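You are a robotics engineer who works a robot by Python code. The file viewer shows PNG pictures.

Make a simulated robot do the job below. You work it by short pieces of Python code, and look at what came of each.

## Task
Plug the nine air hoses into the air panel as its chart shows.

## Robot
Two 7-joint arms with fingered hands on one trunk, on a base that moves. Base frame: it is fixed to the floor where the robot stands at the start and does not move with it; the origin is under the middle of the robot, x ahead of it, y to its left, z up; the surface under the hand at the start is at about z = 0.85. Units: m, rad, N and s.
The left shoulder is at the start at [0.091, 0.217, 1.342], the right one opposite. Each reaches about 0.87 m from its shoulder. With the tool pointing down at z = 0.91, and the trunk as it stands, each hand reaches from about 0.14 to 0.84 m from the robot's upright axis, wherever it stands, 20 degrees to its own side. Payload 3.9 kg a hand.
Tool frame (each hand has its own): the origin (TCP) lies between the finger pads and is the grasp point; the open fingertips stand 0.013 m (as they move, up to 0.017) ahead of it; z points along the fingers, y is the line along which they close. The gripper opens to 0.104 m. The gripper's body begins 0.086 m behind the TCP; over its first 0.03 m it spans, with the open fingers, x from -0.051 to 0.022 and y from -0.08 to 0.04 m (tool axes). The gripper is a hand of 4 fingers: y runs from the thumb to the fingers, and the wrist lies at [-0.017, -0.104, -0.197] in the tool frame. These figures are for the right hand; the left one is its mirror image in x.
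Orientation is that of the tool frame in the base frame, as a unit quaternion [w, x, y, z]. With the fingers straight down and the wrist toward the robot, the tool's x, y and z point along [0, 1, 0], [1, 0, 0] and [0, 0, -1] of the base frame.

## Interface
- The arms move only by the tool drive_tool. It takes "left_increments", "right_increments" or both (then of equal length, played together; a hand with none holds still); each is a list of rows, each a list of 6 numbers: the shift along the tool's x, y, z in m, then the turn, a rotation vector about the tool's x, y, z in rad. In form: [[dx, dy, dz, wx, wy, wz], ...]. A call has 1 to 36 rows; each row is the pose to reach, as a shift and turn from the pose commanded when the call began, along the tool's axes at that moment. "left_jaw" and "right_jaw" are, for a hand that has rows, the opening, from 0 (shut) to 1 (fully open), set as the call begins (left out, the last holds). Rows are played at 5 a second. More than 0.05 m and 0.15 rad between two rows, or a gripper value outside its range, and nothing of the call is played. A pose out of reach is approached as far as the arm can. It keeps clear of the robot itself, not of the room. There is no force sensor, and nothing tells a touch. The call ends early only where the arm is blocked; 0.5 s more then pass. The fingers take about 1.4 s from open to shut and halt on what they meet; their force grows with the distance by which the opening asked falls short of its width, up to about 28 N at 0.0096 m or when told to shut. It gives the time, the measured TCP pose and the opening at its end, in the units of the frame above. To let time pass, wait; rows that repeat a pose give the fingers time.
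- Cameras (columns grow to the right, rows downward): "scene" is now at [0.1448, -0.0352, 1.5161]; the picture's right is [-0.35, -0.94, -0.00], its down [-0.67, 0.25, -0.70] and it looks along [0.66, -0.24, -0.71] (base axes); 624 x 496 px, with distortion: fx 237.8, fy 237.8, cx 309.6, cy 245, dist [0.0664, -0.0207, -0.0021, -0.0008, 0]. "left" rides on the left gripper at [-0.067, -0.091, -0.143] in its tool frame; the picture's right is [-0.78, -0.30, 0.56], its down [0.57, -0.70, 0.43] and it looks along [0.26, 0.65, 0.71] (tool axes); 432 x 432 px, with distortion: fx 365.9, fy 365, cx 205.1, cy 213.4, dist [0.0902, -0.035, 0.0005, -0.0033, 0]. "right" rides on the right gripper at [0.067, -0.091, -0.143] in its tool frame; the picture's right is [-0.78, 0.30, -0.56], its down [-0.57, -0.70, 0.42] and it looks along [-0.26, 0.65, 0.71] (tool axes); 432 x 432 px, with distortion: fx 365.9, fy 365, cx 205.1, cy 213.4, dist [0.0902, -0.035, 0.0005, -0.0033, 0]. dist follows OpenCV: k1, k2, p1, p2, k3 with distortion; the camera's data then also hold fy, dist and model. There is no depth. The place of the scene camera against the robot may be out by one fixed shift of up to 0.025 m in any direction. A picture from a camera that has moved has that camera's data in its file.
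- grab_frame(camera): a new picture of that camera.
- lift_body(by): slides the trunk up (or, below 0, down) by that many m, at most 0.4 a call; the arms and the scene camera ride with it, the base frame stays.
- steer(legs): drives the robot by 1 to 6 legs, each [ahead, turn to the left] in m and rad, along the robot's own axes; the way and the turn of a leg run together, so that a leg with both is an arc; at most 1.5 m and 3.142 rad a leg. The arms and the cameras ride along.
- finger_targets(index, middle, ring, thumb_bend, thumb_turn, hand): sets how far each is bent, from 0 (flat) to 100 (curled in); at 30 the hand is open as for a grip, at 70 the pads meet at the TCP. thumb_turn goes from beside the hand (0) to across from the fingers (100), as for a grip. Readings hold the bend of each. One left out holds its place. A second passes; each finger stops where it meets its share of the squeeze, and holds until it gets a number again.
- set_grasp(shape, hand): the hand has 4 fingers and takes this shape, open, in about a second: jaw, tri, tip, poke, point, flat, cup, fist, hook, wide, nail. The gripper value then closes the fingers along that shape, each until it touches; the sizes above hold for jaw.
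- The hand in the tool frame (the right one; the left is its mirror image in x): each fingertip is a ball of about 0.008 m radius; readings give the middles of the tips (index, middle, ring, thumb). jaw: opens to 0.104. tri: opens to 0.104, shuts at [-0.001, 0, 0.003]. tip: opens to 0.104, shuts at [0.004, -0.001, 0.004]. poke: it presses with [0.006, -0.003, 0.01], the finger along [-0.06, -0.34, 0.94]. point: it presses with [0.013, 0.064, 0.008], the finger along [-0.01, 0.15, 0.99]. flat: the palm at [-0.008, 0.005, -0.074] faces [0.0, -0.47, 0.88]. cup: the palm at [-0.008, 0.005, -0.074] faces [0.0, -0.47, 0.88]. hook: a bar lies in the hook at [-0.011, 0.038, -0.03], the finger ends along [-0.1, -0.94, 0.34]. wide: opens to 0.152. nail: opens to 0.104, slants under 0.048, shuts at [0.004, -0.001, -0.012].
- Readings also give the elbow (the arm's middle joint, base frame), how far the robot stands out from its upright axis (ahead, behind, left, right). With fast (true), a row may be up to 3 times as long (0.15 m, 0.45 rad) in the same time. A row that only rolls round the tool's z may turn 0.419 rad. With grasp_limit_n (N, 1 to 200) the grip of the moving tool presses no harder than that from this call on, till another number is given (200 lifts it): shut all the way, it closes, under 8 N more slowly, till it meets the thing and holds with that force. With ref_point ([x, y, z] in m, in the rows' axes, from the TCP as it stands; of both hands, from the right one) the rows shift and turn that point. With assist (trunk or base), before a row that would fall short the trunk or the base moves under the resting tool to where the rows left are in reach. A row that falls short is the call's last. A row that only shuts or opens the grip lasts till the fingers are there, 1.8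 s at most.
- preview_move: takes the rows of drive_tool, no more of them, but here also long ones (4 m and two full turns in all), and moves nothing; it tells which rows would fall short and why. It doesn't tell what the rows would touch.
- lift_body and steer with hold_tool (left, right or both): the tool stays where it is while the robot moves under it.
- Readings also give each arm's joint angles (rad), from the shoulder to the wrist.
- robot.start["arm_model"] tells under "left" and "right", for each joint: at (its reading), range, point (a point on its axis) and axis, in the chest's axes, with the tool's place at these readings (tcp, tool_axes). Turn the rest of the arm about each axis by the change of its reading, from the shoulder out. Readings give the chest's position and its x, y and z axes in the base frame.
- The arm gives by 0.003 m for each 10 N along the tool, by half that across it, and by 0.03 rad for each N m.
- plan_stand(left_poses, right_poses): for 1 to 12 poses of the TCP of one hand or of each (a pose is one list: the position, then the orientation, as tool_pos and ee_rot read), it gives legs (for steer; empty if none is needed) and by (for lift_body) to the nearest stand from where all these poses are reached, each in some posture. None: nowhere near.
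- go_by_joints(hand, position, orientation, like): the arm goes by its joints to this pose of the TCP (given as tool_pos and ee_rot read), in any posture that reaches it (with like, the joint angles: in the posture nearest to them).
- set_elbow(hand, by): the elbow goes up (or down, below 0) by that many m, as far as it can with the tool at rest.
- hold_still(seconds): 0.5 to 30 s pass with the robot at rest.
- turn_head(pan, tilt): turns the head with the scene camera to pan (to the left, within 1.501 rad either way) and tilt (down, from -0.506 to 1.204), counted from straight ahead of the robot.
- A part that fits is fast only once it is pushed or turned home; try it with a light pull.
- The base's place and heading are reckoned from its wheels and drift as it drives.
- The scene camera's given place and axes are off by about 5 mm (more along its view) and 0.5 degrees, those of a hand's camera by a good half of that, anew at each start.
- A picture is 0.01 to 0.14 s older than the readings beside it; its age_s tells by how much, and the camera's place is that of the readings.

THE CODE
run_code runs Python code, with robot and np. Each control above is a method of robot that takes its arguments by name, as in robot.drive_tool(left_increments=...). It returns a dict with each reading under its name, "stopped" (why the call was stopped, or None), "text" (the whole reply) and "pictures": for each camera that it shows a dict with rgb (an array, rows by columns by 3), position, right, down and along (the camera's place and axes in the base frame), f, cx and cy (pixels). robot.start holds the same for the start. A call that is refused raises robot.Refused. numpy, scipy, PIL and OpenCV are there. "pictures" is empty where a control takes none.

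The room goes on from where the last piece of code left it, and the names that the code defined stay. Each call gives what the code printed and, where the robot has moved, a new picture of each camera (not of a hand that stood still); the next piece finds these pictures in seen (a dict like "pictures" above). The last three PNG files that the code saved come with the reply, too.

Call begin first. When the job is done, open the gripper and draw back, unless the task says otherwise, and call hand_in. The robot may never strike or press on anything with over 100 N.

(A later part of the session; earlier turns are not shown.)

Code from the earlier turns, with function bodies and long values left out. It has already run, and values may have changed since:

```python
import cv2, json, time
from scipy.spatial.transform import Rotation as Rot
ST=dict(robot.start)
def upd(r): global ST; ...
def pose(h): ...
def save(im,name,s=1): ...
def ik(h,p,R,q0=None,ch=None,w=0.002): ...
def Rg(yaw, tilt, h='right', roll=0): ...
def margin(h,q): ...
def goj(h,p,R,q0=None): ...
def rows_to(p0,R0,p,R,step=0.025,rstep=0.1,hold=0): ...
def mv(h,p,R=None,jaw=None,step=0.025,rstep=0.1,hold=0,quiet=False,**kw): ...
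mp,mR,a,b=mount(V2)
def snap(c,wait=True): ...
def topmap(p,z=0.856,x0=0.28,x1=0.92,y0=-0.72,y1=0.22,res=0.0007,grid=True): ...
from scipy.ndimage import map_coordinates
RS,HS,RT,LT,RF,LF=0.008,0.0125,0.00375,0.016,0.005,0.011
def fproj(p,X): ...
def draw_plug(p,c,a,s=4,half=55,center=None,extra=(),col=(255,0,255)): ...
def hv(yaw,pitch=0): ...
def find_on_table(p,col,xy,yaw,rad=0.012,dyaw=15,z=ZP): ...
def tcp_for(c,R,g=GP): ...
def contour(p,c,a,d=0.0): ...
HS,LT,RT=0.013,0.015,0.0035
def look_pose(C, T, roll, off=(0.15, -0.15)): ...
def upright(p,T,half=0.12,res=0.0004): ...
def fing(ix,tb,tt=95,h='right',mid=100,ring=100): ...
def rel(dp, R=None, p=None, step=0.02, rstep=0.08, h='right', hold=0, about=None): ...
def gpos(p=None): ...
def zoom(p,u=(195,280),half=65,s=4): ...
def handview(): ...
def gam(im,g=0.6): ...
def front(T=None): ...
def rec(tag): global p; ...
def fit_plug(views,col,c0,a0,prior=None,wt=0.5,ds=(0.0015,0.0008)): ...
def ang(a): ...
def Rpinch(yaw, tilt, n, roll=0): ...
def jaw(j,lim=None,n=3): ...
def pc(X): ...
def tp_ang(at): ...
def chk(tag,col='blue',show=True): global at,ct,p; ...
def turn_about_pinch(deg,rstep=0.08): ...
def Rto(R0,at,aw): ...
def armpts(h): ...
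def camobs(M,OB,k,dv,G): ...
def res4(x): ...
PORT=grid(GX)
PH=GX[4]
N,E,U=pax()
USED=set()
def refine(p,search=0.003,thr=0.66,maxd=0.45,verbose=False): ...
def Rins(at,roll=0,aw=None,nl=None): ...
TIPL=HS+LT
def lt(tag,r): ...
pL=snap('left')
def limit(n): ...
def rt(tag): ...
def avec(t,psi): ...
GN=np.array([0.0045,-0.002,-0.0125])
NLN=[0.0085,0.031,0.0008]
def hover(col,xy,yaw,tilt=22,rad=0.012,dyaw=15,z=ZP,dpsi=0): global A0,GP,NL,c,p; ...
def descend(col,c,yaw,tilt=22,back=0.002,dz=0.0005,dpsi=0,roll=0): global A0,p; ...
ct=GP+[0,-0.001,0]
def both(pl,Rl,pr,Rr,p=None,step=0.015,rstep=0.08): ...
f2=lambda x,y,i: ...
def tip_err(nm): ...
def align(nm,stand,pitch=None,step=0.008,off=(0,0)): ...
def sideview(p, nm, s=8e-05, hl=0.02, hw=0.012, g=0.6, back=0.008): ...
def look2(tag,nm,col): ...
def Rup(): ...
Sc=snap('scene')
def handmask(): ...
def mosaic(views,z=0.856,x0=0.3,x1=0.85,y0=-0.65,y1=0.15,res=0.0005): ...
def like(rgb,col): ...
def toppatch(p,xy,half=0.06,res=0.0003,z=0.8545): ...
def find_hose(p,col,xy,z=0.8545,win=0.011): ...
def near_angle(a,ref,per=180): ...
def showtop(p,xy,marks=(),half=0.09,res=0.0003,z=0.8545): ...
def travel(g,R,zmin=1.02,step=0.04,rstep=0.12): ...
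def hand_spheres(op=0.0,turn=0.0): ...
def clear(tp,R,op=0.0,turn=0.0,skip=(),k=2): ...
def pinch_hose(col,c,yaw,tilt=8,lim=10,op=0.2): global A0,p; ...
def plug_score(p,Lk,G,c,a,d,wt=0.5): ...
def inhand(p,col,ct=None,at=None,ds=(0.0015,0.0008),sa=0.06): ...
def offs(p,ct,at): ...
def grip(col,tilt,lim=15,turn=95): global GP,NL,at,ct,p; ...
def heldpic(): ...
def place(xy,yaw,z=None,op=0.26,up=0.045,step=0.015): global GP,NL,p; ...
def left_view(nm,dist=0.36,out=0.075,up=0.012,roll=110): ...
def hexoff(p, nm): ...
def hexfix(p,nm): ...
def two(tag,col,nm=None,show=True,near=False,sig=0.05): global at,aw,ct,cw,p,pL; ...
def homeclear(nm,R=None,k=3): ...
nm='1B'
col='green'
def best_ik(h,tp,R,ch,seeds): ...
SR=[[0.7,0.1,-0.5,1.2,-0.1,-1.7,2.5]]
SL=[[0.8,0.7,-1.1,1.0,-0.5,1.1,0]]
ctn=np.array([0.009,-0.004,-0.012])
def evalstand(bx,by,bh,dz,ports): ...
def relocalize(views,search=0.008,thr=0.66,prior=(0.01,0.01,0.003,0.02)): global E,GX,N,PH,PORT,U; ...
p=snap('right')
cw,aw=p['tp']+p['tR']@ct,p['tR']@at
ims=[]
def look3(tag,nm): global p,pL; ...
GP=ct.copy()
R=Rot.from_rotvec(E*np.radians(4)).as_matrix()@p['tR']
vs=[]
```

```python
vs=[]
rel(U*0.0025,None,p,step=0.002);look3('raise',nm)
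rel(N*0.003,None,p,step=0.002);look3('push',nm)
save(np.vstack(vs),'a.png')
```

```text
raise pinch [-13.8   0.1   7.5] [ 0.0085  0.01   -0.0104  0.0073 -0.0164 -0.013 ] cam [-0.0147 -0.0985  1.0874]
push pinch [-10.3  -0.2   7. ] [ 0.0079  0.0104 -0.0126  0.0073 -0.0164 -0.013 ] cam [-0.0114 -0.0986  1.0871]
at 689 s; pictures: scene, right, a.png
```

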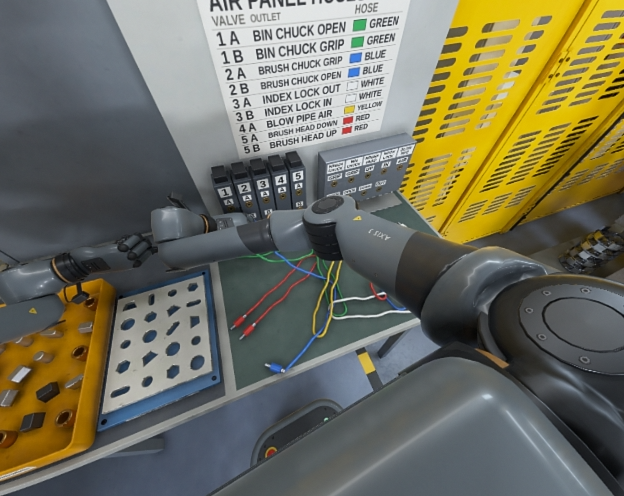

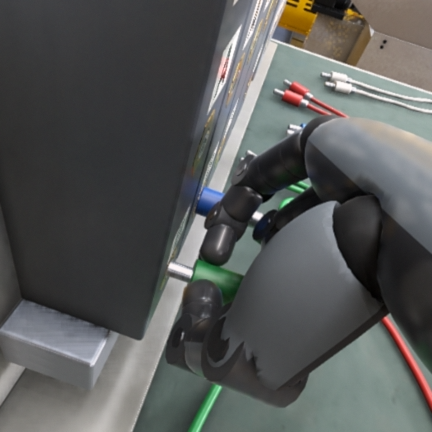

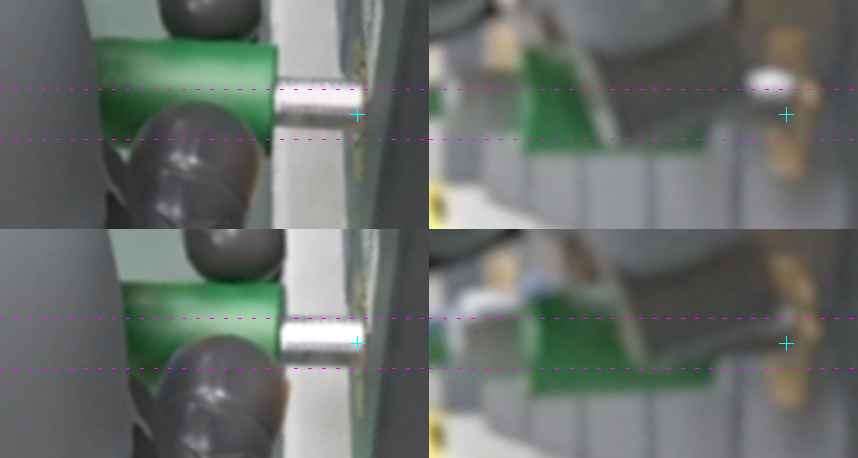

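```python
print(ST['right_joint angles'],ST['right_elbow'])
for tilt,roll,dy in[(25,0,0),(28,10,0),(28,10,6),(25,15,6),(30,15,0)]:
    R,_=Rpinch(np.degrees(PH)+dy,tilt,[0.0085,0.025,0.0008],roll)
    for st in(0.046,0.033):
        tp=PORT[nm]-N*st-R@GN;q,e=ik('right',tp,R,w=0.0005);print(tilt,roll,dy,st,np.round(q,2),round(e,4),clear(tp,R,-0.003))
    print(robot.preview_move(right_increments=rows_to(p['tp'],p['tR'],PORT[nm]-N*0.046-R@GN,R))['text'].split('\n')[0])
```

```text
[1.197, 0.206, -1.44, 1.075, 0.724, -1.871, 2.934] [0.4815, -0.1676, 1.1845]
25 0 0 0.046 [ 0.77 -0.23 -0.46  0.9  -0.38 -1.92  2.73] 0.0 [(16.2, 'ixDIP', '2B'), (26.0, 'ixPIP', '2B')]
25 0 0 0.033 [ 0.83 -0.22 -0.47  0.83 -0.32 -1.9   2.75] 0.0 [(10.6, 'ixDIP', '2B'), (15.5, 'ixPIP', '2B')]
every row is in reach
28 10 0 0.046 [ 0.67 -0.2  -0.44  1.1  -0.35 -1.87  2.74] 0.0 [(16.0, 'ixDIP', '2B'), (23.5, 'ixPIP', '2B')]
28 10 0 0.033 [ 0.72 -0.19 -0.43  1.04 -0.31 -1.85  2.75] 0.0 [(10.2, 'ixDIP', '2B'), (11.1, 'ixPIP', '2B')]
every row is in reach
28 10 6 0.046 [ 0.63 -0.16 -0.47  1.17 -0.33 -1.85  2.65] 0.0 [(13.8, 'ixDIP', '2B'), (18.5, 'ixPIP', '2B')]
28 10 6 0.033 [ 0.68 -0.15 -0.47  1.12 -0.3  -1.82  2.66] 0.0 [(6.3, 'ixPIP', '2B'), (9.4, 'ixDIP', '2B')]
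every row is in reach
25 15 6 0.046 [ 0.64 -0.14 -0.45  1.21 -0.22 -1.87  2.62] 0.0 [(13.9, 'ixDIP', '2B'), (16.6, 'ixPIP', '2B')]
25 15 6 0.033 [ 0.69 -0.13 -0.44  1.15 -0.19 -1.84  2.63] 0.0 [(4.0, 'ixPIP', '2B'), (9.8, 'ixDIP', '2B')]
every row is in reach
30 15 0 0.046 [ 0.61 -0.18 -0.43  1.19 -0.32 -1.84  2.76] 0.0 [(16.5, 'ixDIP', '2B'), (23.5, 'ixPIP', '2B')]
30 15 0 0.033 [ 0.66 -0.17 -0.42  1.14 -0.29 -1.81  2.76] 0.0 [(10.5, 'ixPIP', '2B'), (10.8, 'ixDIP', '2B')]
every row is in reach
at 689 s; pictures: scene
```

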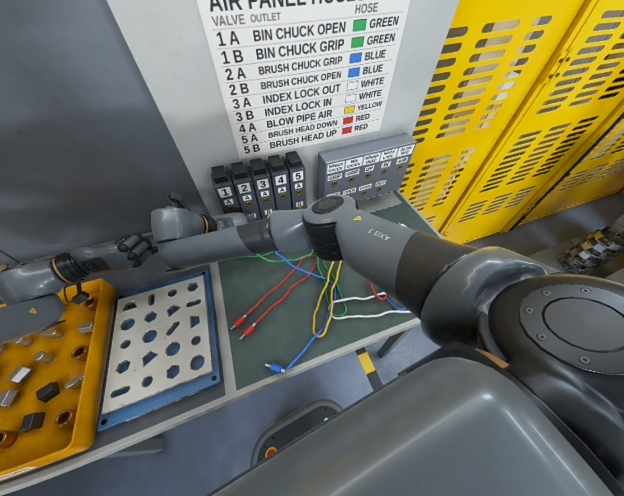

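```python
def seated(nm,col,depth0,show=True):
    # plug with its tip in port nm: fit depth and direction from both cameras
    global p,pL,cw,aw
    p=snap('right');pL=snap('left',False)
    U0=set(USED);USED.add(nm);p,n1=refine(p);pL,n2=refine(pL,search=0.002,thr=0.72);USED.clear();USED.update(U0)
    def pr(c,a):
        d=PORT[nm]-c;d=d-(d@a)*a;return 0.02*(d@d/0.001**2+np.sum((a-N)**2)/0.15**2)
    cw,aw,sc_=fit_plug([p,pL],col,PORT[nm]-N*(TIPL-depth0),N.copy(),pr,wt=0)
    gap=-((cw+HS*aw-PORT[nm])@N)
    print('seated gap %.1f'%(gap*1e3),'dir',ang(aw)-[np.round(np.degrees(PH),1),0],'sc',round(sc_,2),n1,n2)
    if show: ims.append(np.vstack([draw_plug(p,cw,aw,half=55,s=3,extra=[PORT[nm]]),gam(draw_plug(pL,cw,aw,s=5,half=33,extra=[PORT[nm]]))]))
    return gap,sc_
rel(-U*0.003,None,p,step=0.002)
jaw(0.2,200,n=2);GP,NL=GN,[0.0085,0.025,0.0008]
R,A0=Rpinch(np.degrees(PH)+4,25,NL,8)
rel(PORT[nm]-N*0.03-U*0.002-gpos(),None,step=0.01)
rel(PORT[nm]-N*0.045-U*0.004-gpos(),R,about=GP,step=0.008,rstep=0.1)
ims=[];seated(nm,col,0.003);print(ST['right_joint angles']);save(np.hstack(ims),'a.png')
```

```text
seated gap 10.5 dir [2.1 2.5] sc 1.25 0 0
[0.878, 0.169, -0.949, 1.227, 0.386, -1.927, 3.011]
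at 694 s; pictures: scene, right, a.png
```

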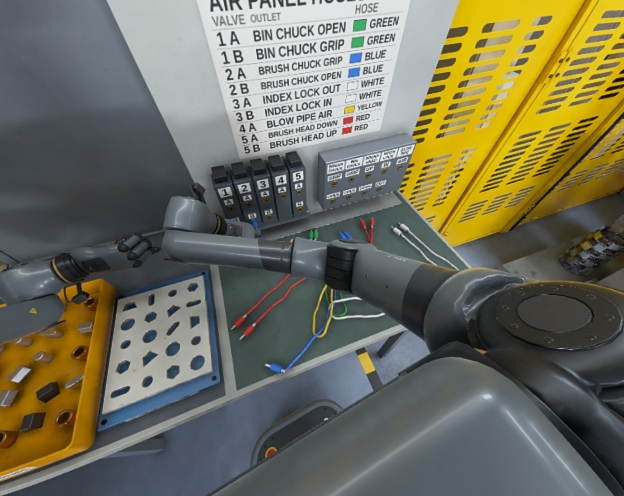

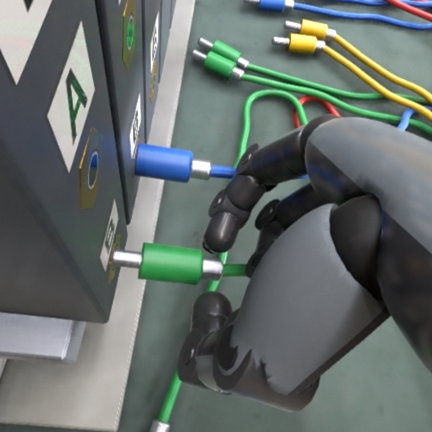

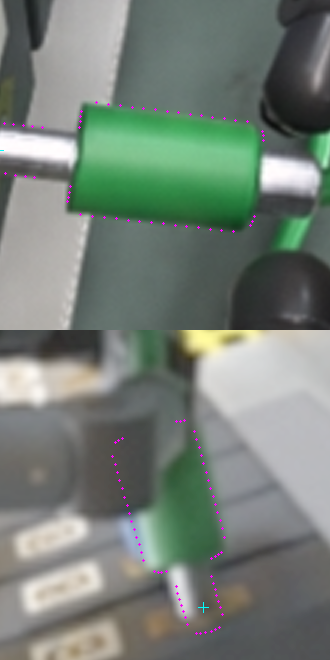

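```python
vs=[]
def ferrule_grip(back=0.0062):
    rel(cw-aw*(HS+back)-gpos(p),None,p,step=0.004)
    jaw(0,200)
ferrule_grip();look3('grip',nm)
rel(PORT[nm]-N*0.035-gpos(p),None,p,step=0.002);look3('push',nm)
rel(N*0.004,None,p,step=0.002);look3('push',nm)
print(ST['right_joint angles']);save(np.vstack(vs),'a.png')
```

```text
grip pinch [-44.2   2.2  -1.4] [ 0.0086  0.0053 -0.0118 -0.0001 -0.0113 -0.0133] cam [-0.0235 -0.0448  1.1055]
push pinch [-41.1   1.2   0.5] [ 0.0086  0.0053 -0.0118 -0.0001 -0.0113 -0.0133] cam [-0.0198 -0.0456  1.1073]
push pinch [-40.4   1.3  -0.2] [ 0.0086  0.0053 -0.0118 -0.001  -0.0108 -0.0143] cam [-0.0181 -0.0456  1.1064]
[0.897, 0.159, -0.941, 1.189, 0.394, -1.916, 3.002]
at 700 s; pictures: scene, right, left, a.png
```

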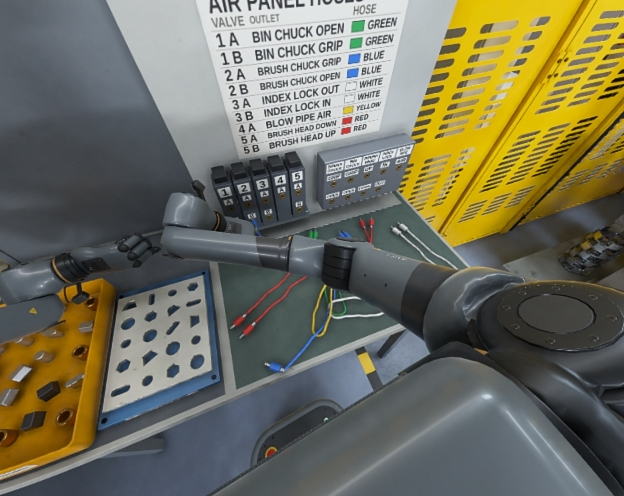

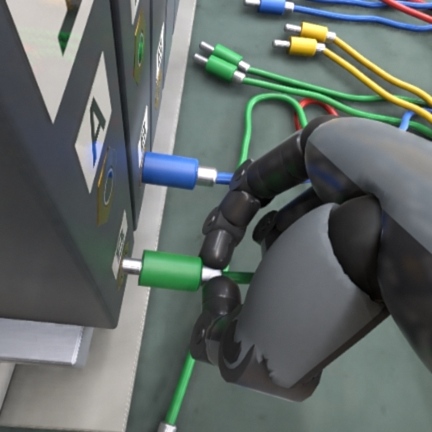

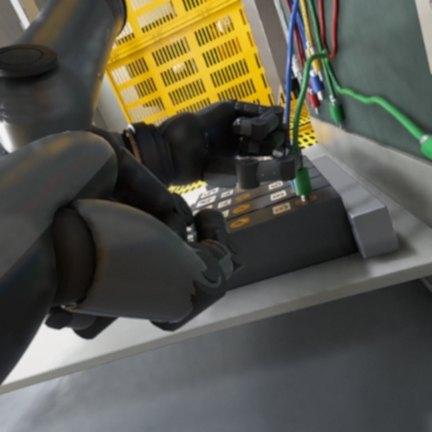

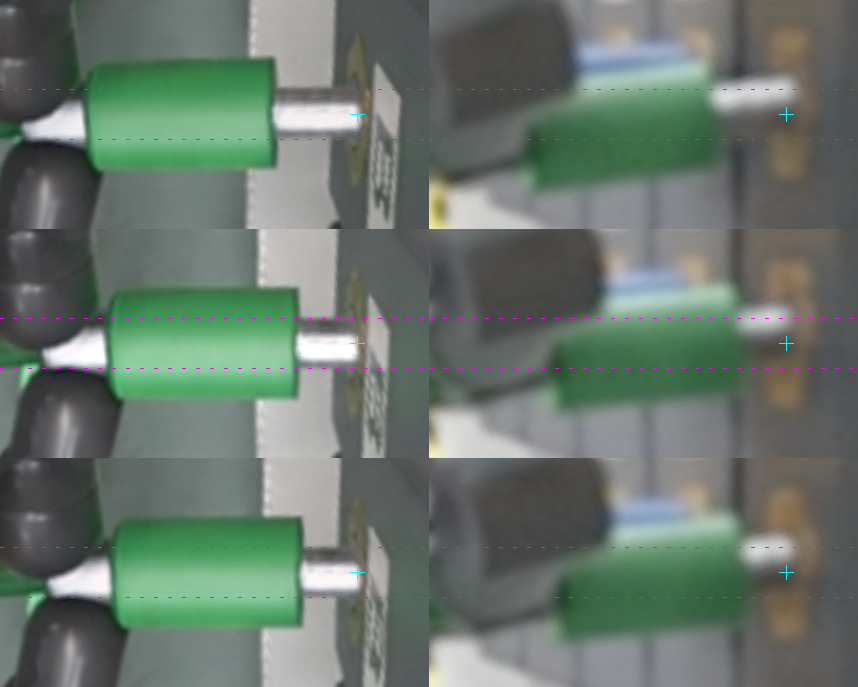

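```python
def sv_raw(p,nm,s=0.0002,back=0.022,hl=0.026,hw=0.02):
    X=PORT[nm]-N*back;v=X-p['position'];w=np.cross(N,v);w/=np.linalg.norm(w)
    if w[2]*2-w@E>0: w=-w
    gx=np.arange(-hl,hl,s);k=np.arange(-hw,hw,s)
    uv=fproj(p,X+gx[None,:,None]*N+k[:,None,None]*w).astype(np.float32)
    return cv2.remap(p['rgb'],uv[...,0],uv[...,1],cv2.INTER_CUBIC),gx-back,k,w
def sleeve_edges(p,nm,col,gap):
    im,gx,k,w=sv_raw(p,nm);L=like(im,col) if col!='white' else cv2.GaussianBlur(im.astype(np.float32).mean(2),(0,0),1)/120
    L=cv2.GaussianBlur(L,(0,0),2);D=np.gradient(L,axis=0);cols=np.nonzero((gx<-gap-0.004)&(gx>-gap-0.023))[0];out=[]
    for sg in(-1,1):   # -1: upper edge (in this picture), 1: lower edge
        best=(-9,0,0)
        for sl in np.arange(-0.25,0.25,0.005):
            for o in np.arange(-0.005,0.005,0.0002):
                r=(sg*RS+o+sl*(gx[cols]-gx[cols].mean())-k[0])/0.0002
                v=-sg*map_coordinates(D,[r,cols],order=1).mean() if 0 else -sg*D[np.round(r).astype(int),cols].mean()
                if v>best[0]:best=(v,sl,o)
        out.append((round(float(best[0]),3),round(float(-np.degrees(best[1])),1),round(float(-best[2]*1e3),1)))
    return out   # (strength, tip-up slope in deg, offset upward in mm) for both edges
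def gap_px(p,nm,col):
    im,gx,k,w=sv_raw(p,nm);L=like(im,col);rows=(np.abs(k)>0.0045)&(np.abs(k)<0.0065)
    prof=L[rows].mean(0);i=np.nonzero(prof>0.45)[0]
    return round(float(-gx[i[-1]]*1e3),1) if len(i) else None
def look4(tag,nm,col,gap):
    look3(tag,nm);g=gap_px(p,nm,col);print('     gap',g,'left',sleeve_edges(pL,nm,col,gap),'right',sleeve_edges(p,nm,col,gap))
vs=[]
rel(-N*0.007+U*0.0035,None,p,step=0.003);look4('raise',nm,col,0.008)
rel(N*0.005,None,p,step=0.002);look4('push',nm,col,0.006)
save(np.vstack(vs),'a.png')
```

```text
raise pinch [-39.5   0.8   3.3] [ 0.0086  0.0053 -0.0118 -0.001  -0.0108 -0.0143] cam [-0.0178 -0.0464  1.1099]
     gap 6.4 left [(0.075, 5.4, -1.8), (0.117, 2.6, 1.8)] right [(0.161, 0.6, -0.2), (0.158, 0.6, 0.0)]
push pinch [-37.6   0.8   3.6] [ 0.0086  0.0053 -0.0118 -0.001  -0.0108 -0.0143] cam [-0.0156 -0.0466  1.1101]
     gap 4.4 left [(0.074, -1.1, -1.8), (0.117, 2.3, 1.6)] right [(0.16, 0.6, -0.2), (0.159, 0.9, 0.0)]
at 703 s; pictures: scene, right, a.png
```

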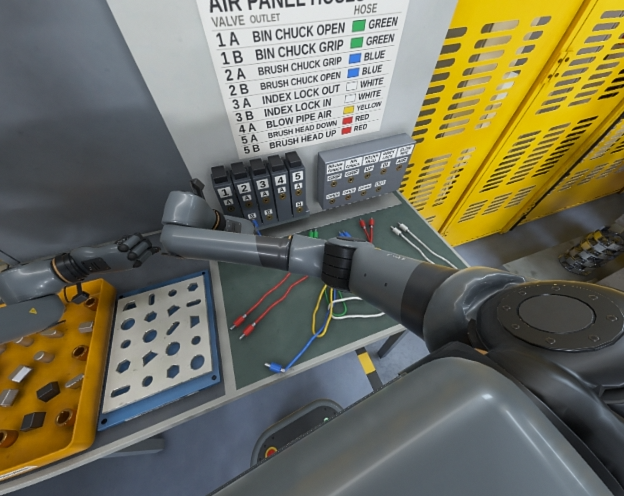

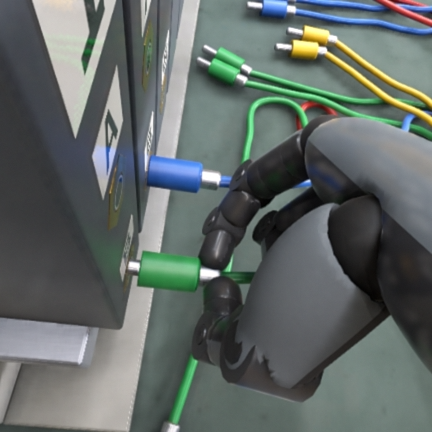

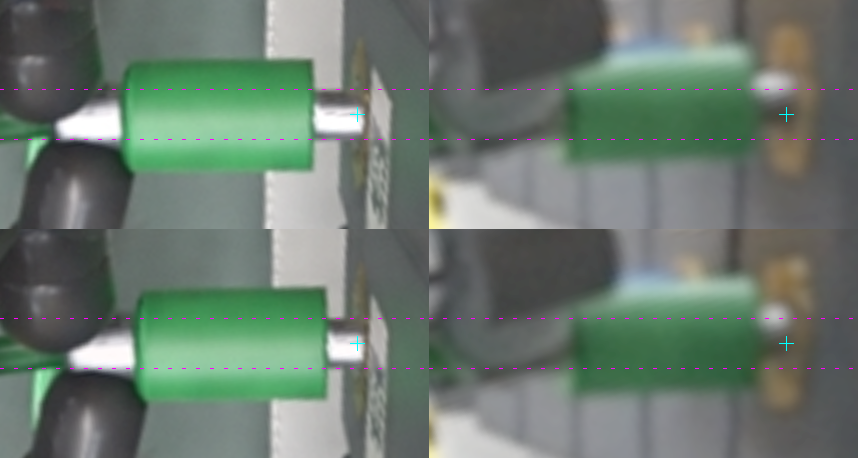

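```python
vs=[]
rel(N*0.0045+U*0.001,None,p,step=0.002);look4('push',nm,col,0.001)
rel(N*0.003,None,p,step=0.002);look4('push',nm,col,0.0)
save(np.vstack(vs),'a.png')
```

```text
push pinch [-34.1   0.7   4.6] [ 0.0086  0.0053 -0.0118 -0.001  -0.0108 -0.0143] cam [-0.0122 -0.0464  1.1113]
     gap -2.2 left [(0.066, 1.1, -1.4), (0.113, -0.9, 2.2)] right [(0.159, -1.7, -0.4), (0.161, 1.7, -0.2)]
push pinch [-34.    0.7   4.6] [ 0.0086  0.0053 -0.0118 -0.001  -0.0108 -0.0143] cam [-0.0123 -0.0466  1.1113]
     gap -2.4 left [(0.066, 3.4, -2.0), (0.113, 0.6, 1.8)] right [(0.162, -1.7, -0.4), (0.161, 1.7, -0.2)]
at 706 s; pictures: scene, right, a.png
```

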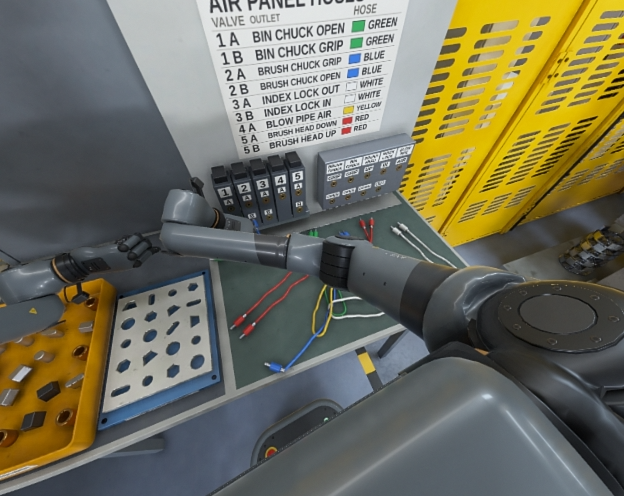

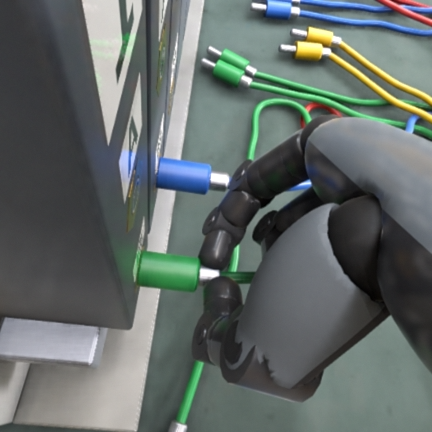

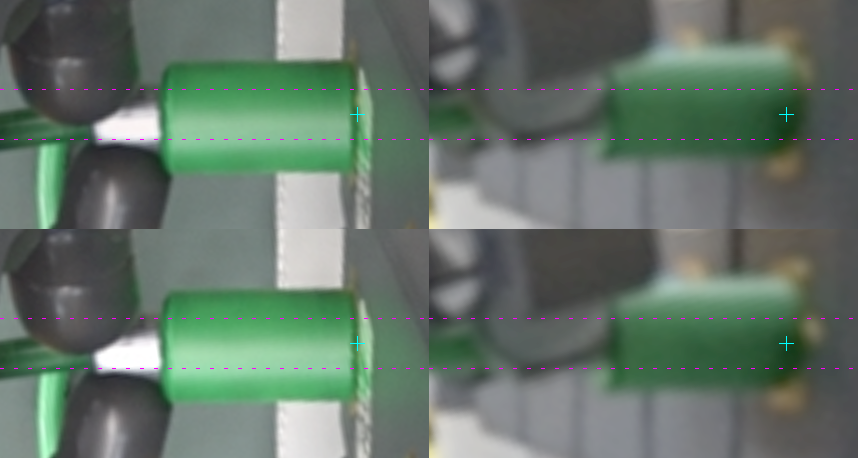

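```python
def release(nm,over,op=0.2,pull=True):
    global GP,NL
    rel(-N*over,None,p,step=0.004)
    if pull:
        rel(-N*0.0035,None,p,step=0.002);look3('pull',nm);rel(N*0.003,None,p,step=0.003)
    jaw(op,200,n=2);USED.add(nm);GP,NL=GN,NLN
    rel(Rup()*0.025-N*0.005,step=0.008);rel(-N*0.03+U*0.04);jaw(0.26,n=1)
vs=[]
release(nm,0.0085);save(np.vstack(vs),'a.png')
mv('left',pose('left')[0]+[-0.1,0.08,0.08],quiet=True)
def reloc_views(es,search=0.008,prior=(0.01,0.01,0.003,0.02),z=1.07,out=0.12):
    vv=[]
    for e_ in es:
        R=Rg(np.degrees(PH)+45,42);g=PORT['1B']+E*e_-N*out;g[2]=z
        rel(g-gpos(),R,about=GP,step=0.04,rstep=0.12);vv.append(snap('right'))
    relocalize(vv,search,prior=prior);return vv
vv=reloc_views([0.1,0.22,0.36,0.48],0.005);print(ST['right_joint angles'],PORT['1B'])
def overview(name='b.png',res=0.0008):
    global Sc
    R=Rg(30,25);rel(np.array([0.58,-0.48,1.17])-gpos(),R,about=GP,step=0.045,rstep=0.14)
    rel(np.array([0.5,-0.58,1.27])-gpos(),R,about=GP,step=0.045)
    Sc=snap('scene');save(topmap(Sc,res=res),name)
overview()
```

```text
pull pinch [-33.9   0.5   4.5] [ 0.0086  0.0053 -0.0118 -0.001  -0.0108 -0.0143] cam [-0.0129 -0.0468  1.1113]
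reloc ['c1t', '2A', 'c2t', '3A', '3B', '4A', 'c1b', '3B', 'c3t', '4A', 'c4t', '5A', '5B', 'c1t', 'c1b', 'c2t', 'c2b', 'c3t', 'c2b', 'c3t', 'c3b', 'c4t', 'c4b', 'c5t'] [-0.0009  0.0001  0.0011 -0.0006] rms px 0.58 max 1.2
[1.871, 2.161, -2.569, 1.838, -0.391, -0.044, 3.026] [ 0.8031 -0.041   0.9499]
at 727 s; pictures: scene, right, left, a.png, b.png
```

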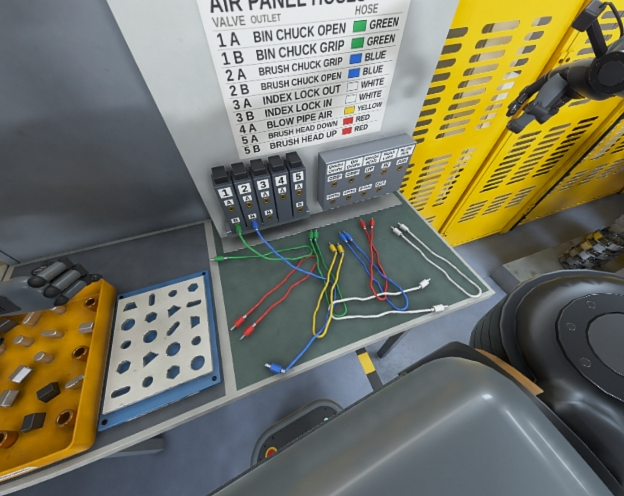

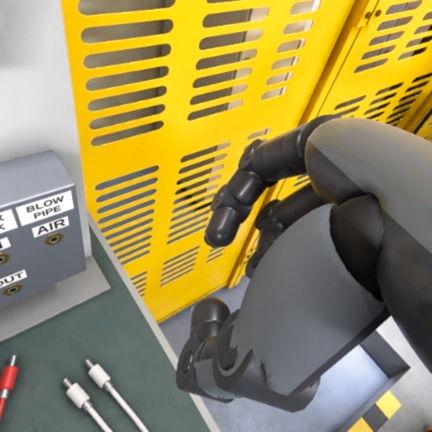

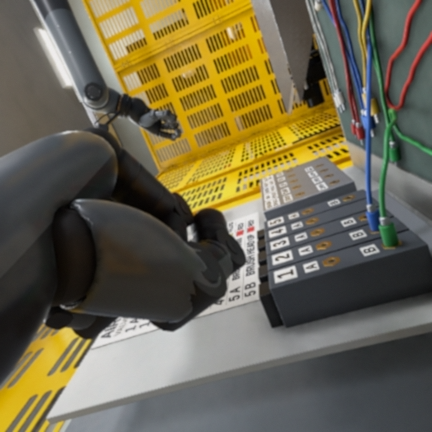

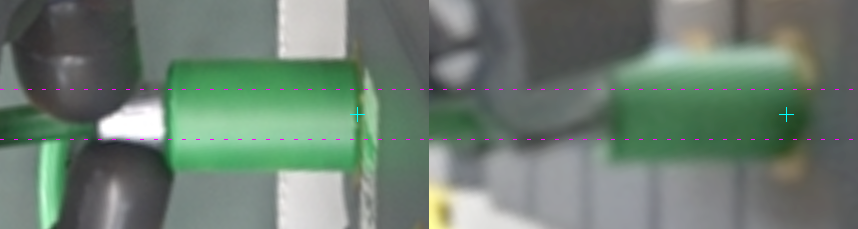

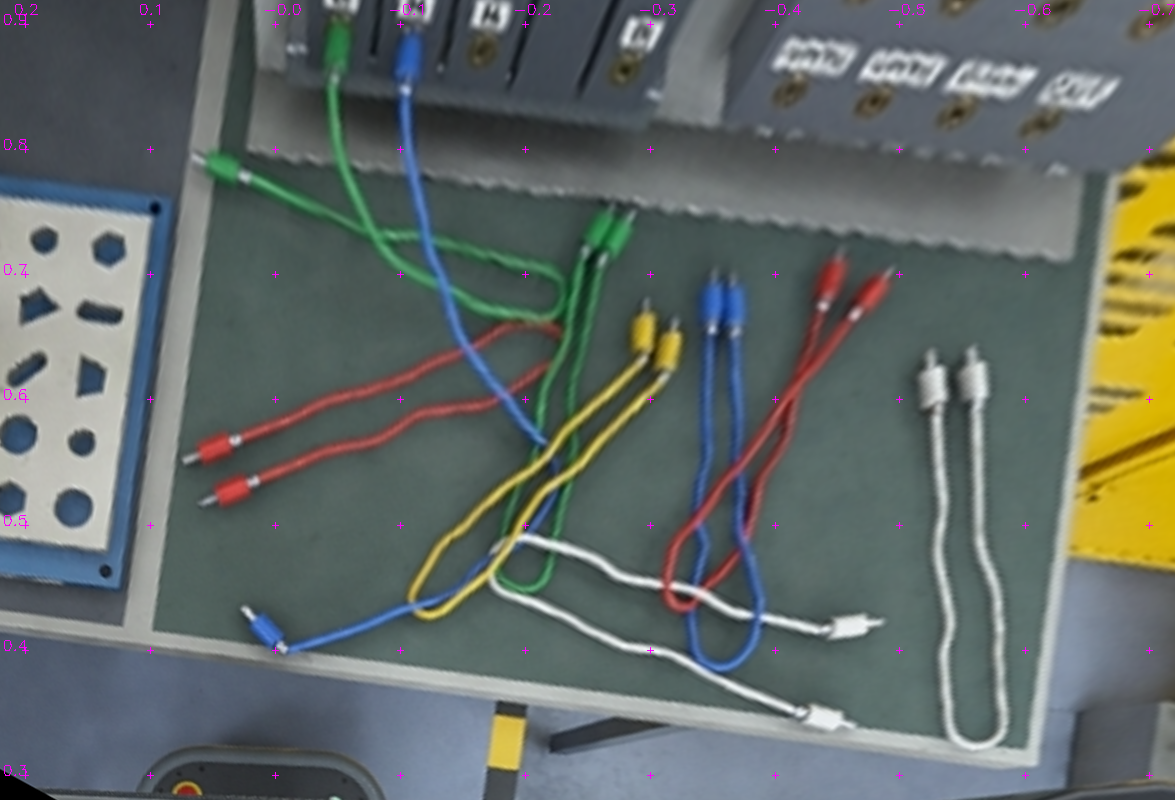

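```python
def evalstand(bx,by,bh,dz,ports):
    ch=(np.array([bx,by,1.3215+dz]),Rot.from_euler('z',bh,degrees=True).as_matrix());o=[]
    for n_,roll in ports:
        R=Rins(avec(19,0),roll,nl=[0,1,0]);R2,_=Rpinch(np.degrees(PH),25,[0.0085,0.025,0.0008],roll)
        o.append('%s %.2f %.2f %.2f L%.2f'%(n_,best_ik('right',PORT[n_]-N*0.08-R@ctn,R,ch,SR)[0],best_ik('right',PORT[n_]-N*0.02-R@ctn,R,ch,SR)[0],best_ik('right',PORT[n_]-N*0.04-R2@GN,R2,ch,SR)[0],best_ik('left',*left_view(n_,out=0.1),ch,SL)[0]))
    print((bx,by,bh,dz),' | '.join(o))
for b in[(0.137,0.042,-3,-0.035),(0.137,0.042,-3,0.0),(0.137,0.042,-12,-0.035),(0.137,0.042,-12,0.0),(0.137,0.042,-22,-0.02)]:
    evalstand(*b,[('1A',20),('3B',20),('4A',20),('c1b',15),('c2t',15),('c4b',15),('c5t',15)])
```

```text
(0.137, 0.042, -3, -0.035) 1A 0.00 0.06 0.00 L0.82 | 3B 0.15 0.22 0.14 L0.78 | 4A 0.03 0.10 0.03 L0.96 | c1b 0.30 0.36 0.28 L0.74 | c2t 0.22 0.31 0.25 L0.75 | c4b 0.46 0.57 0.47 L0.32 | c5t 0.78 0.54 0.50 L0.20
(0.137, 0.042, -3, 0.0) 1A 0.04 0.13 0.07 L0.74 | 3B 0.23 0.30 0.22 L0.67 | 4A 0.10 0.17 0.09 L0.89 | c1b 0.37 0.44 0.35 L0.64 | c2t 0.28 0.36 0.29 L0.71 | c4b 0.54 0.63 0.53 L-0.02 | c5t 0.74 0.55 0.50 L-0.21
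(0.137, 0.042, -12, -0.035) 1A 0.00 0.20 0.06 L0.91 | 3B 0.17 0.27 0.18 L0.97 | 4A 0.03 0.12 0.04 L1.03 | c1b 0.30 0.38 0.29 L0.91 | c2t 0.22 0.30 0.23 L0.91 | c4b 0.47 0.58 0.50 L0.62 | c5t 0.47 0.54 0.42 L0.55
(0.137, 0.042, -12, 0.0) 1A 0.07 0.23 0.13 L0.89 | 3B 0.25 0.35 0.27 L0.87 | 4A 0.11 0.20 0.11 L1.07 | c1b 0.38 0.46 0.36 L0.82 | c2t 0.28 0.36 0.28 L0.88 | c4b 0.56 0.66 0.57 L0.53 | c5t 0.49 0.62 0.47 L0.49
(0.137, 0.042, -22, -0.02) 1A 0.12 0.22 0.00 L0.91 | 3B 0.26 0.43 0.24 L1.05 | 4A 0.24 0.33 0.14 L0.87 | c1b 0.36 0.47 0.36 L1.05 | c2t 0.47 0.51 0.26 L1.05 | c4b 0.56 0.57 0.56 L0.81 | c5t 0.72 0.67 0.47 L0.77
at 727 s; pictures: none, as the robot has not moved
```

```python
upd(robot.lift_body(by=0.035))
r=upd(robot.steer(legs=[[0,-0.16]]));print(r['robot x, y, heading'],r['chest position'])
QN=[0.1,0.5,-0.1,2.0,0.2,-1.3,1.7]
def neutral(g=(0.6,-0.38,1.1),yaw=30,tilt=35):
    R=Rg(yaw,tilt);goj('right',np.array(g)-R@GP,R,q0=QN);print(ST['right_joint angles'],ST['right_elbow'])
neutral()
vv=reloc_views([0.42,0.25],0.009,prior=(0.005,0.005,0.001,0.02));print(ST['right_joint angles'],PORT['1B'],np.degrees(PH))
def lookdown(xy,h=0.27,yaw=45,off=(-0.22,-0.18),lean=12):
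    # right camera above xy, which falls in the free part of the picture
    R=Rg(yaw,8,roll=32-lean);Rc=R@mR;d=Rc@np.array([off[0],off[1],1.]);C_=np.array([xy[0],xy[1],0.855])-d/(-d[2])*h
    tp=C_-R@mp;cl=clear(tp,R)
    if cl[0][0]<15: print('lookdown refused',cl);return None
    travel(tp+R@GP,R,zmin=min(gpos()[2],1.06));return snap('right')
p=lookdown((0.62,-0.30),0.29);print(ST['right_joint angles'],gpos())
save(showtop(p,(0.63,-0.31),[],0.14,0.0003),'a.png')
```

```text
[0.1379, 0.044, -0.204] [0.1378, 0.0413, 1.3215]
ik [-0.08  0.53 -0.03  2.28  0.17 -1.34  1.37] 0.0
[-0.077, 0.567, -0.042, 2.272, 0.19, -1.328, 1.41] [0.1354, -0.3442, 1.0745]
reloc ['c1b', 'c2t', 'c2b', 'c3t', 'c3b', 'c4t', 'c1t', 'c4t', '5A', '5B'] [ 0.0008  0.0001 -0.0003 -0.0046] rms px 0.28 max 0.6
[-0.014, 0.365, -0.278, 2.171, -0.012, -1.173, 1.428] [ 0.8035 -0.044   0.9496] -7.914015294144471
[-0.138, 0.595, -0.246, 2.311, 0.351, -1.707, 1.154] [ 0.5008 -0.294   0.9846]
at 741 s; pictures: scene, right, left, a.png
```

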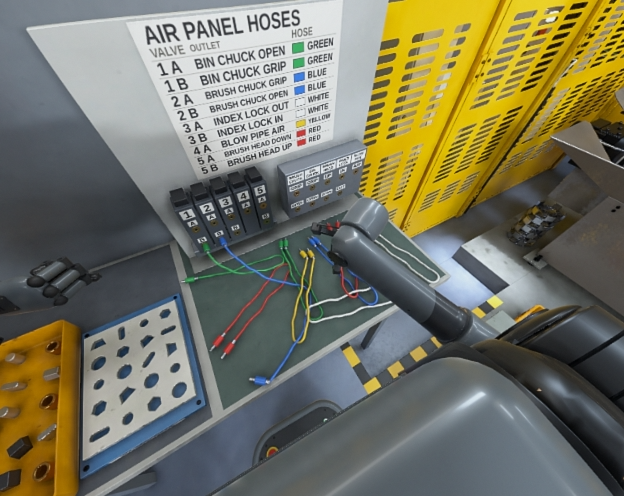

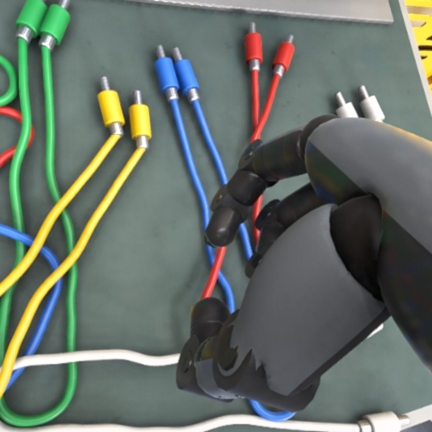

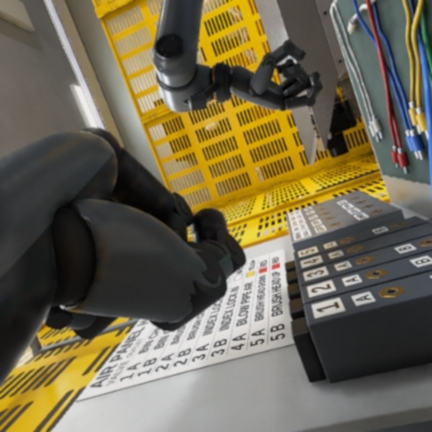

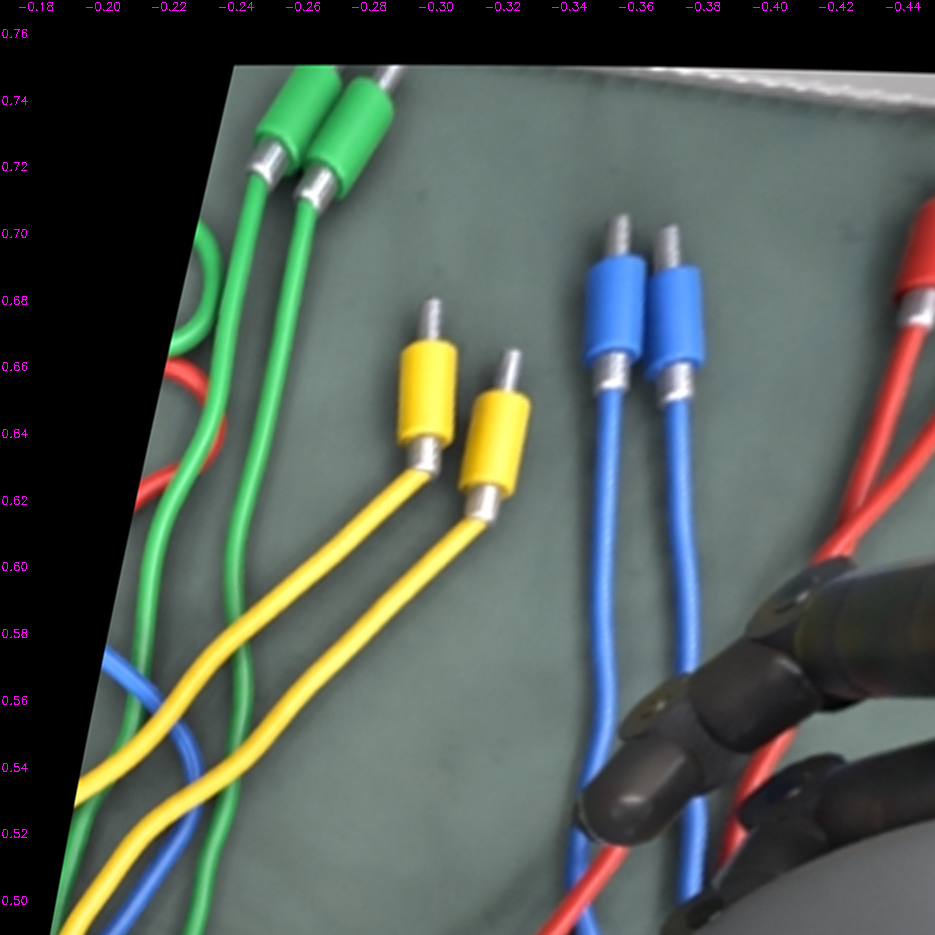

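```python
p=snap('right');Sc=snap('scene',False)
save(Sc['rgb'],'a.png',2)
save(showtop(p,(0.6,-0.3),half=0.12,res=0.0003),'b.png')
save(p['rgb'],'c.png',2)
```

```text
at 742 s; pictures: scene, a.png, b.png, c.png
```

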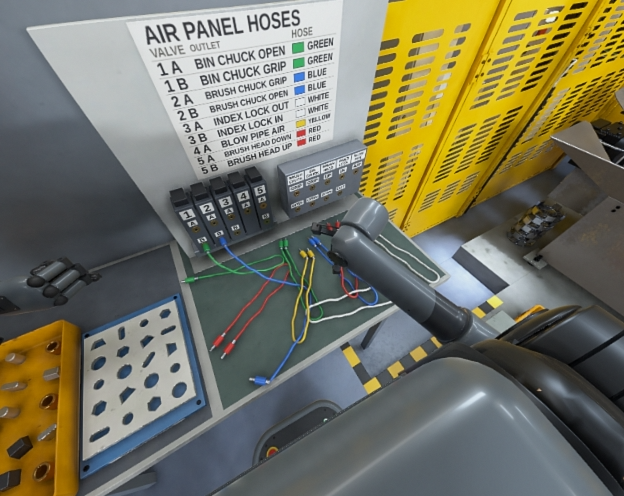

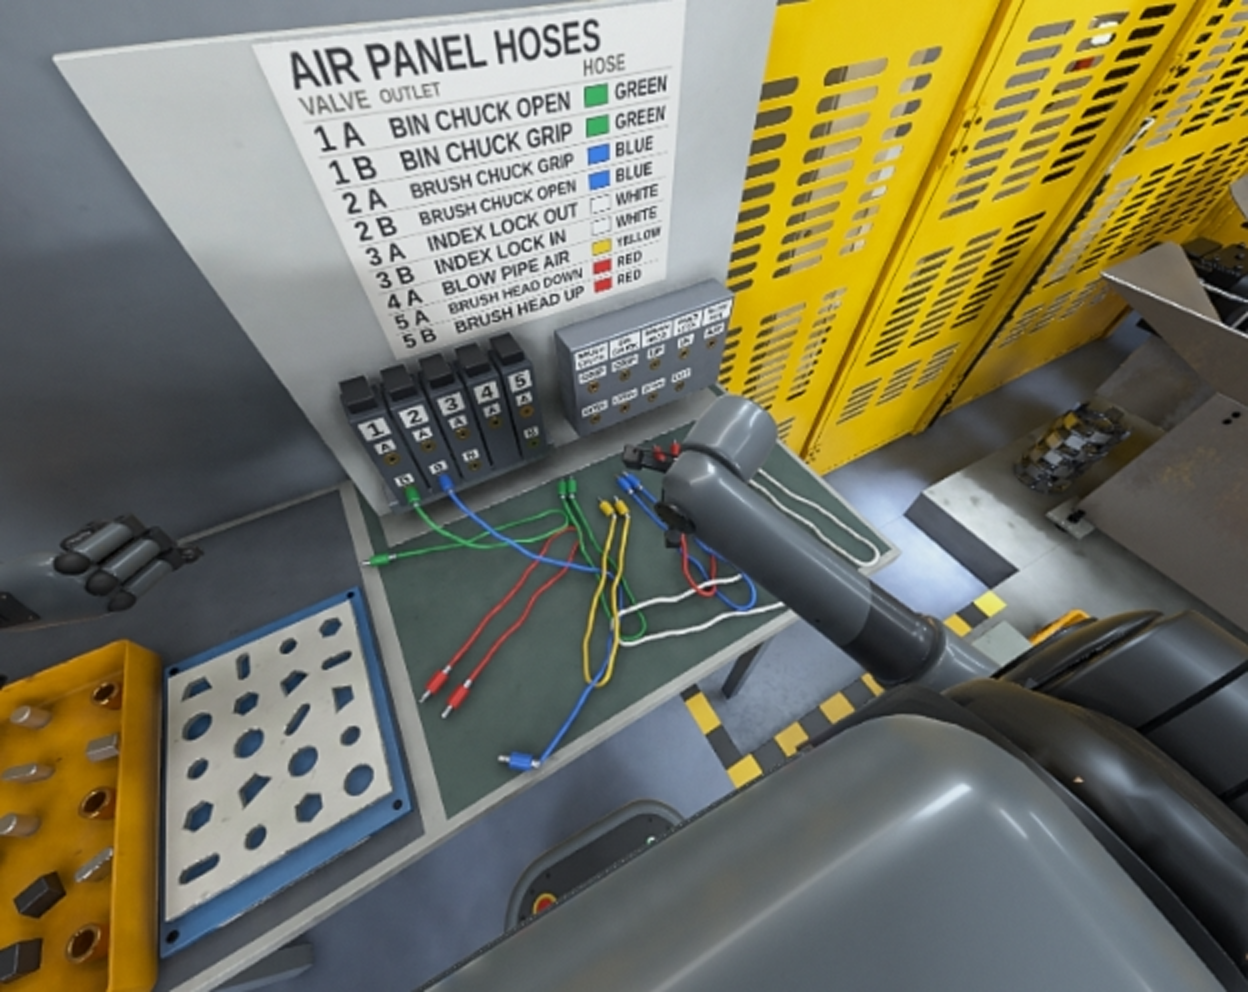

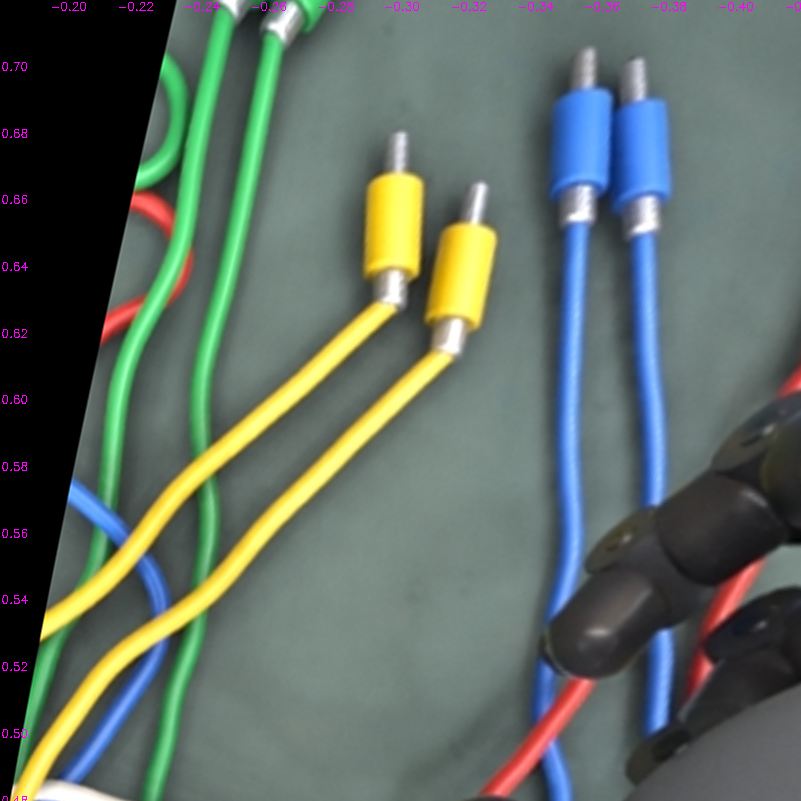

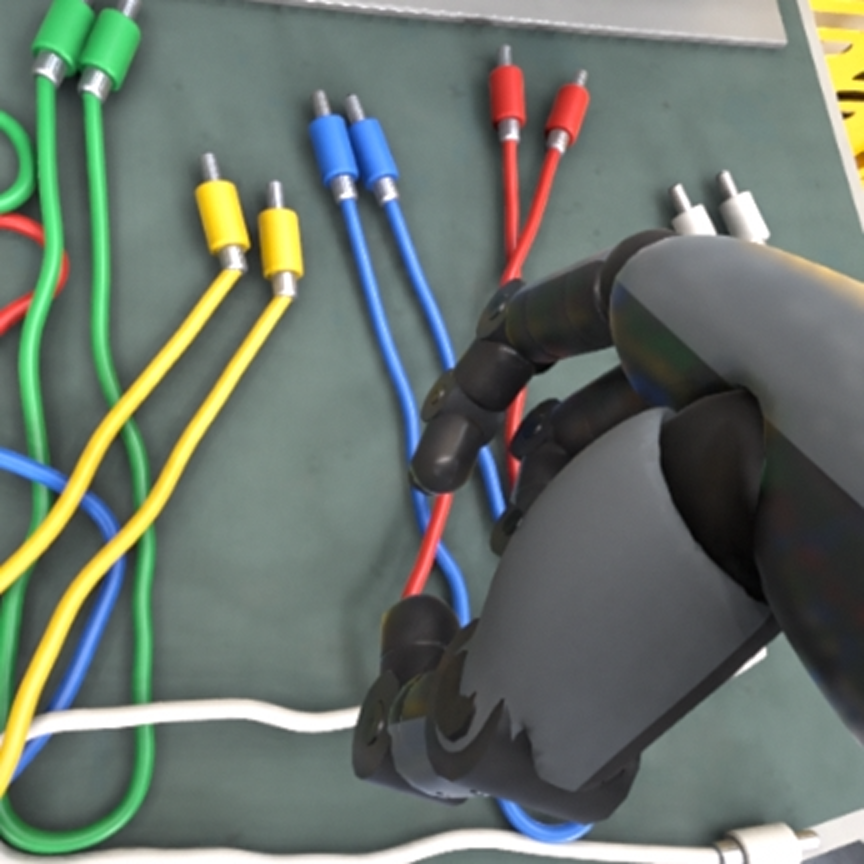

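```python
r=upd(robot.set_grasp(shape='poke',hand='right'))
print(ST['right_fingertips'],ST['right_joint angles'])
PK=np.array(ST['right_fingertips'][0]);FD=np.array([-0.06,-0.34,0.94]);FD/=np.linalg.norm(FD)
def Rpoke(yaw,tilt=0,roll=0):
    R=Rg(yaw,0);R=Rto(R,FD,np.array([0,0,-1.]))
    return Rot.from_rotvec(hv(yaw)*np.radians(roll)).as_matrix()@Rot.from_rotvec(hv(yaw-90)*np.radians(tilt)).as_matrix()@R
GP=PK.copy()
for yaw in(-10,10,30):
  for tilt,roll in((0,0),(10,0),(10,-15),(10,15)):
    R=Rpoke(yaw,tilt,roll);g=np.array([0.607,-0.288,0.86]);q,e=ik('right',g-R@GP,R,q0=np.array(ST['right_joint angles']))
    print(yaw,tilt,roll,np.round(q,2),round(e,4),np.round(margin('right',q),2),(R@[0,0,1]).round(2))
p=snap('right');save(p['rgb'],'c.png',2)
```

```text
[[0.0062, -0.0086, -0.0004], [-0.0104, -0.0034, -0.0414], [-0.0304, -0.0077, -0.0472], [0.0178, 0.0021, -0.0344]] [-0.138, 0.595, -0.246, 2.311, 0.349, -1.707, 1.154]
-10 0 0 [ 0.24 -0.1  -0.35  1.15 -0.93 -1.76  1.98] 0.0 0.24 [ 0.   -0.34 -0.94]
-10 10 0 [ 0.16 -0.07 -0.4   1.23 -0.97 -1.69  2.14] 0.0 0.31 [ 0.16 -0.37 -0.91]
-10 10 -15 [ 0.23 -0.11 -0.4   0.98 -1.19 -1.75  2.24] 0.0 0.26 [ 0.12 -0.59 -0.8 ]
-10 10 15 [ 0.12 -0.02 -0.37  1.43 -0.72 -1.66  2.06] 0.0 0.34 [ 0.2  -0.13 -0.97]
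10 0 0 [ 0.08  0.05 -0.48  1.39 -0.91 -1.55  1.79] 0.0 0.45 [ 0.12 -0.32 -0.94]
10 10 0 [ 0.01  0.09 -0.5   1.45 -0.94 -1.45  1.96] 0.0 0.49 [ 0.28 -0.3  -0.91]
10 10 -15 [ 0.03  0.06 -0.54  1.27 -1.22 -1.48  2.1 ] 0.0 0.46 [ 0.32 -0.52 -0.8 ]
10 10 15 [ 0.01  0.13 -0.45  1.59 -0.63 -1.47  1.83] 0.0 0.53 [ 0.23 -0.05 -0.97]
30 0 0 [-0.03  0.23 -0.55  1.58 -0.83 -1.29  1.63] 0.0 0.63 [ 0.22 -0.26 -0.94]
30 10 0 [-0.1   0.27 -0.55  1.62 -0.85 -1.16  1.8 ] 0.0 0.67 [ 0.36 -0.18 -0.91]
30 10 -15 [-0.1   0.26 -0.59  1.47 -1.21 -1.17  2.04] 0.0 0.66 [ 0.47 -0.38 -0.8 ]
30 10 15 [-0.05  0.31 -0.49  1.72 -0.47 -1.25  1.61] 0.0 0.71 [ 0.24  0.03 -0.97]
at 744 s; pictures: scene, right, c.png
```

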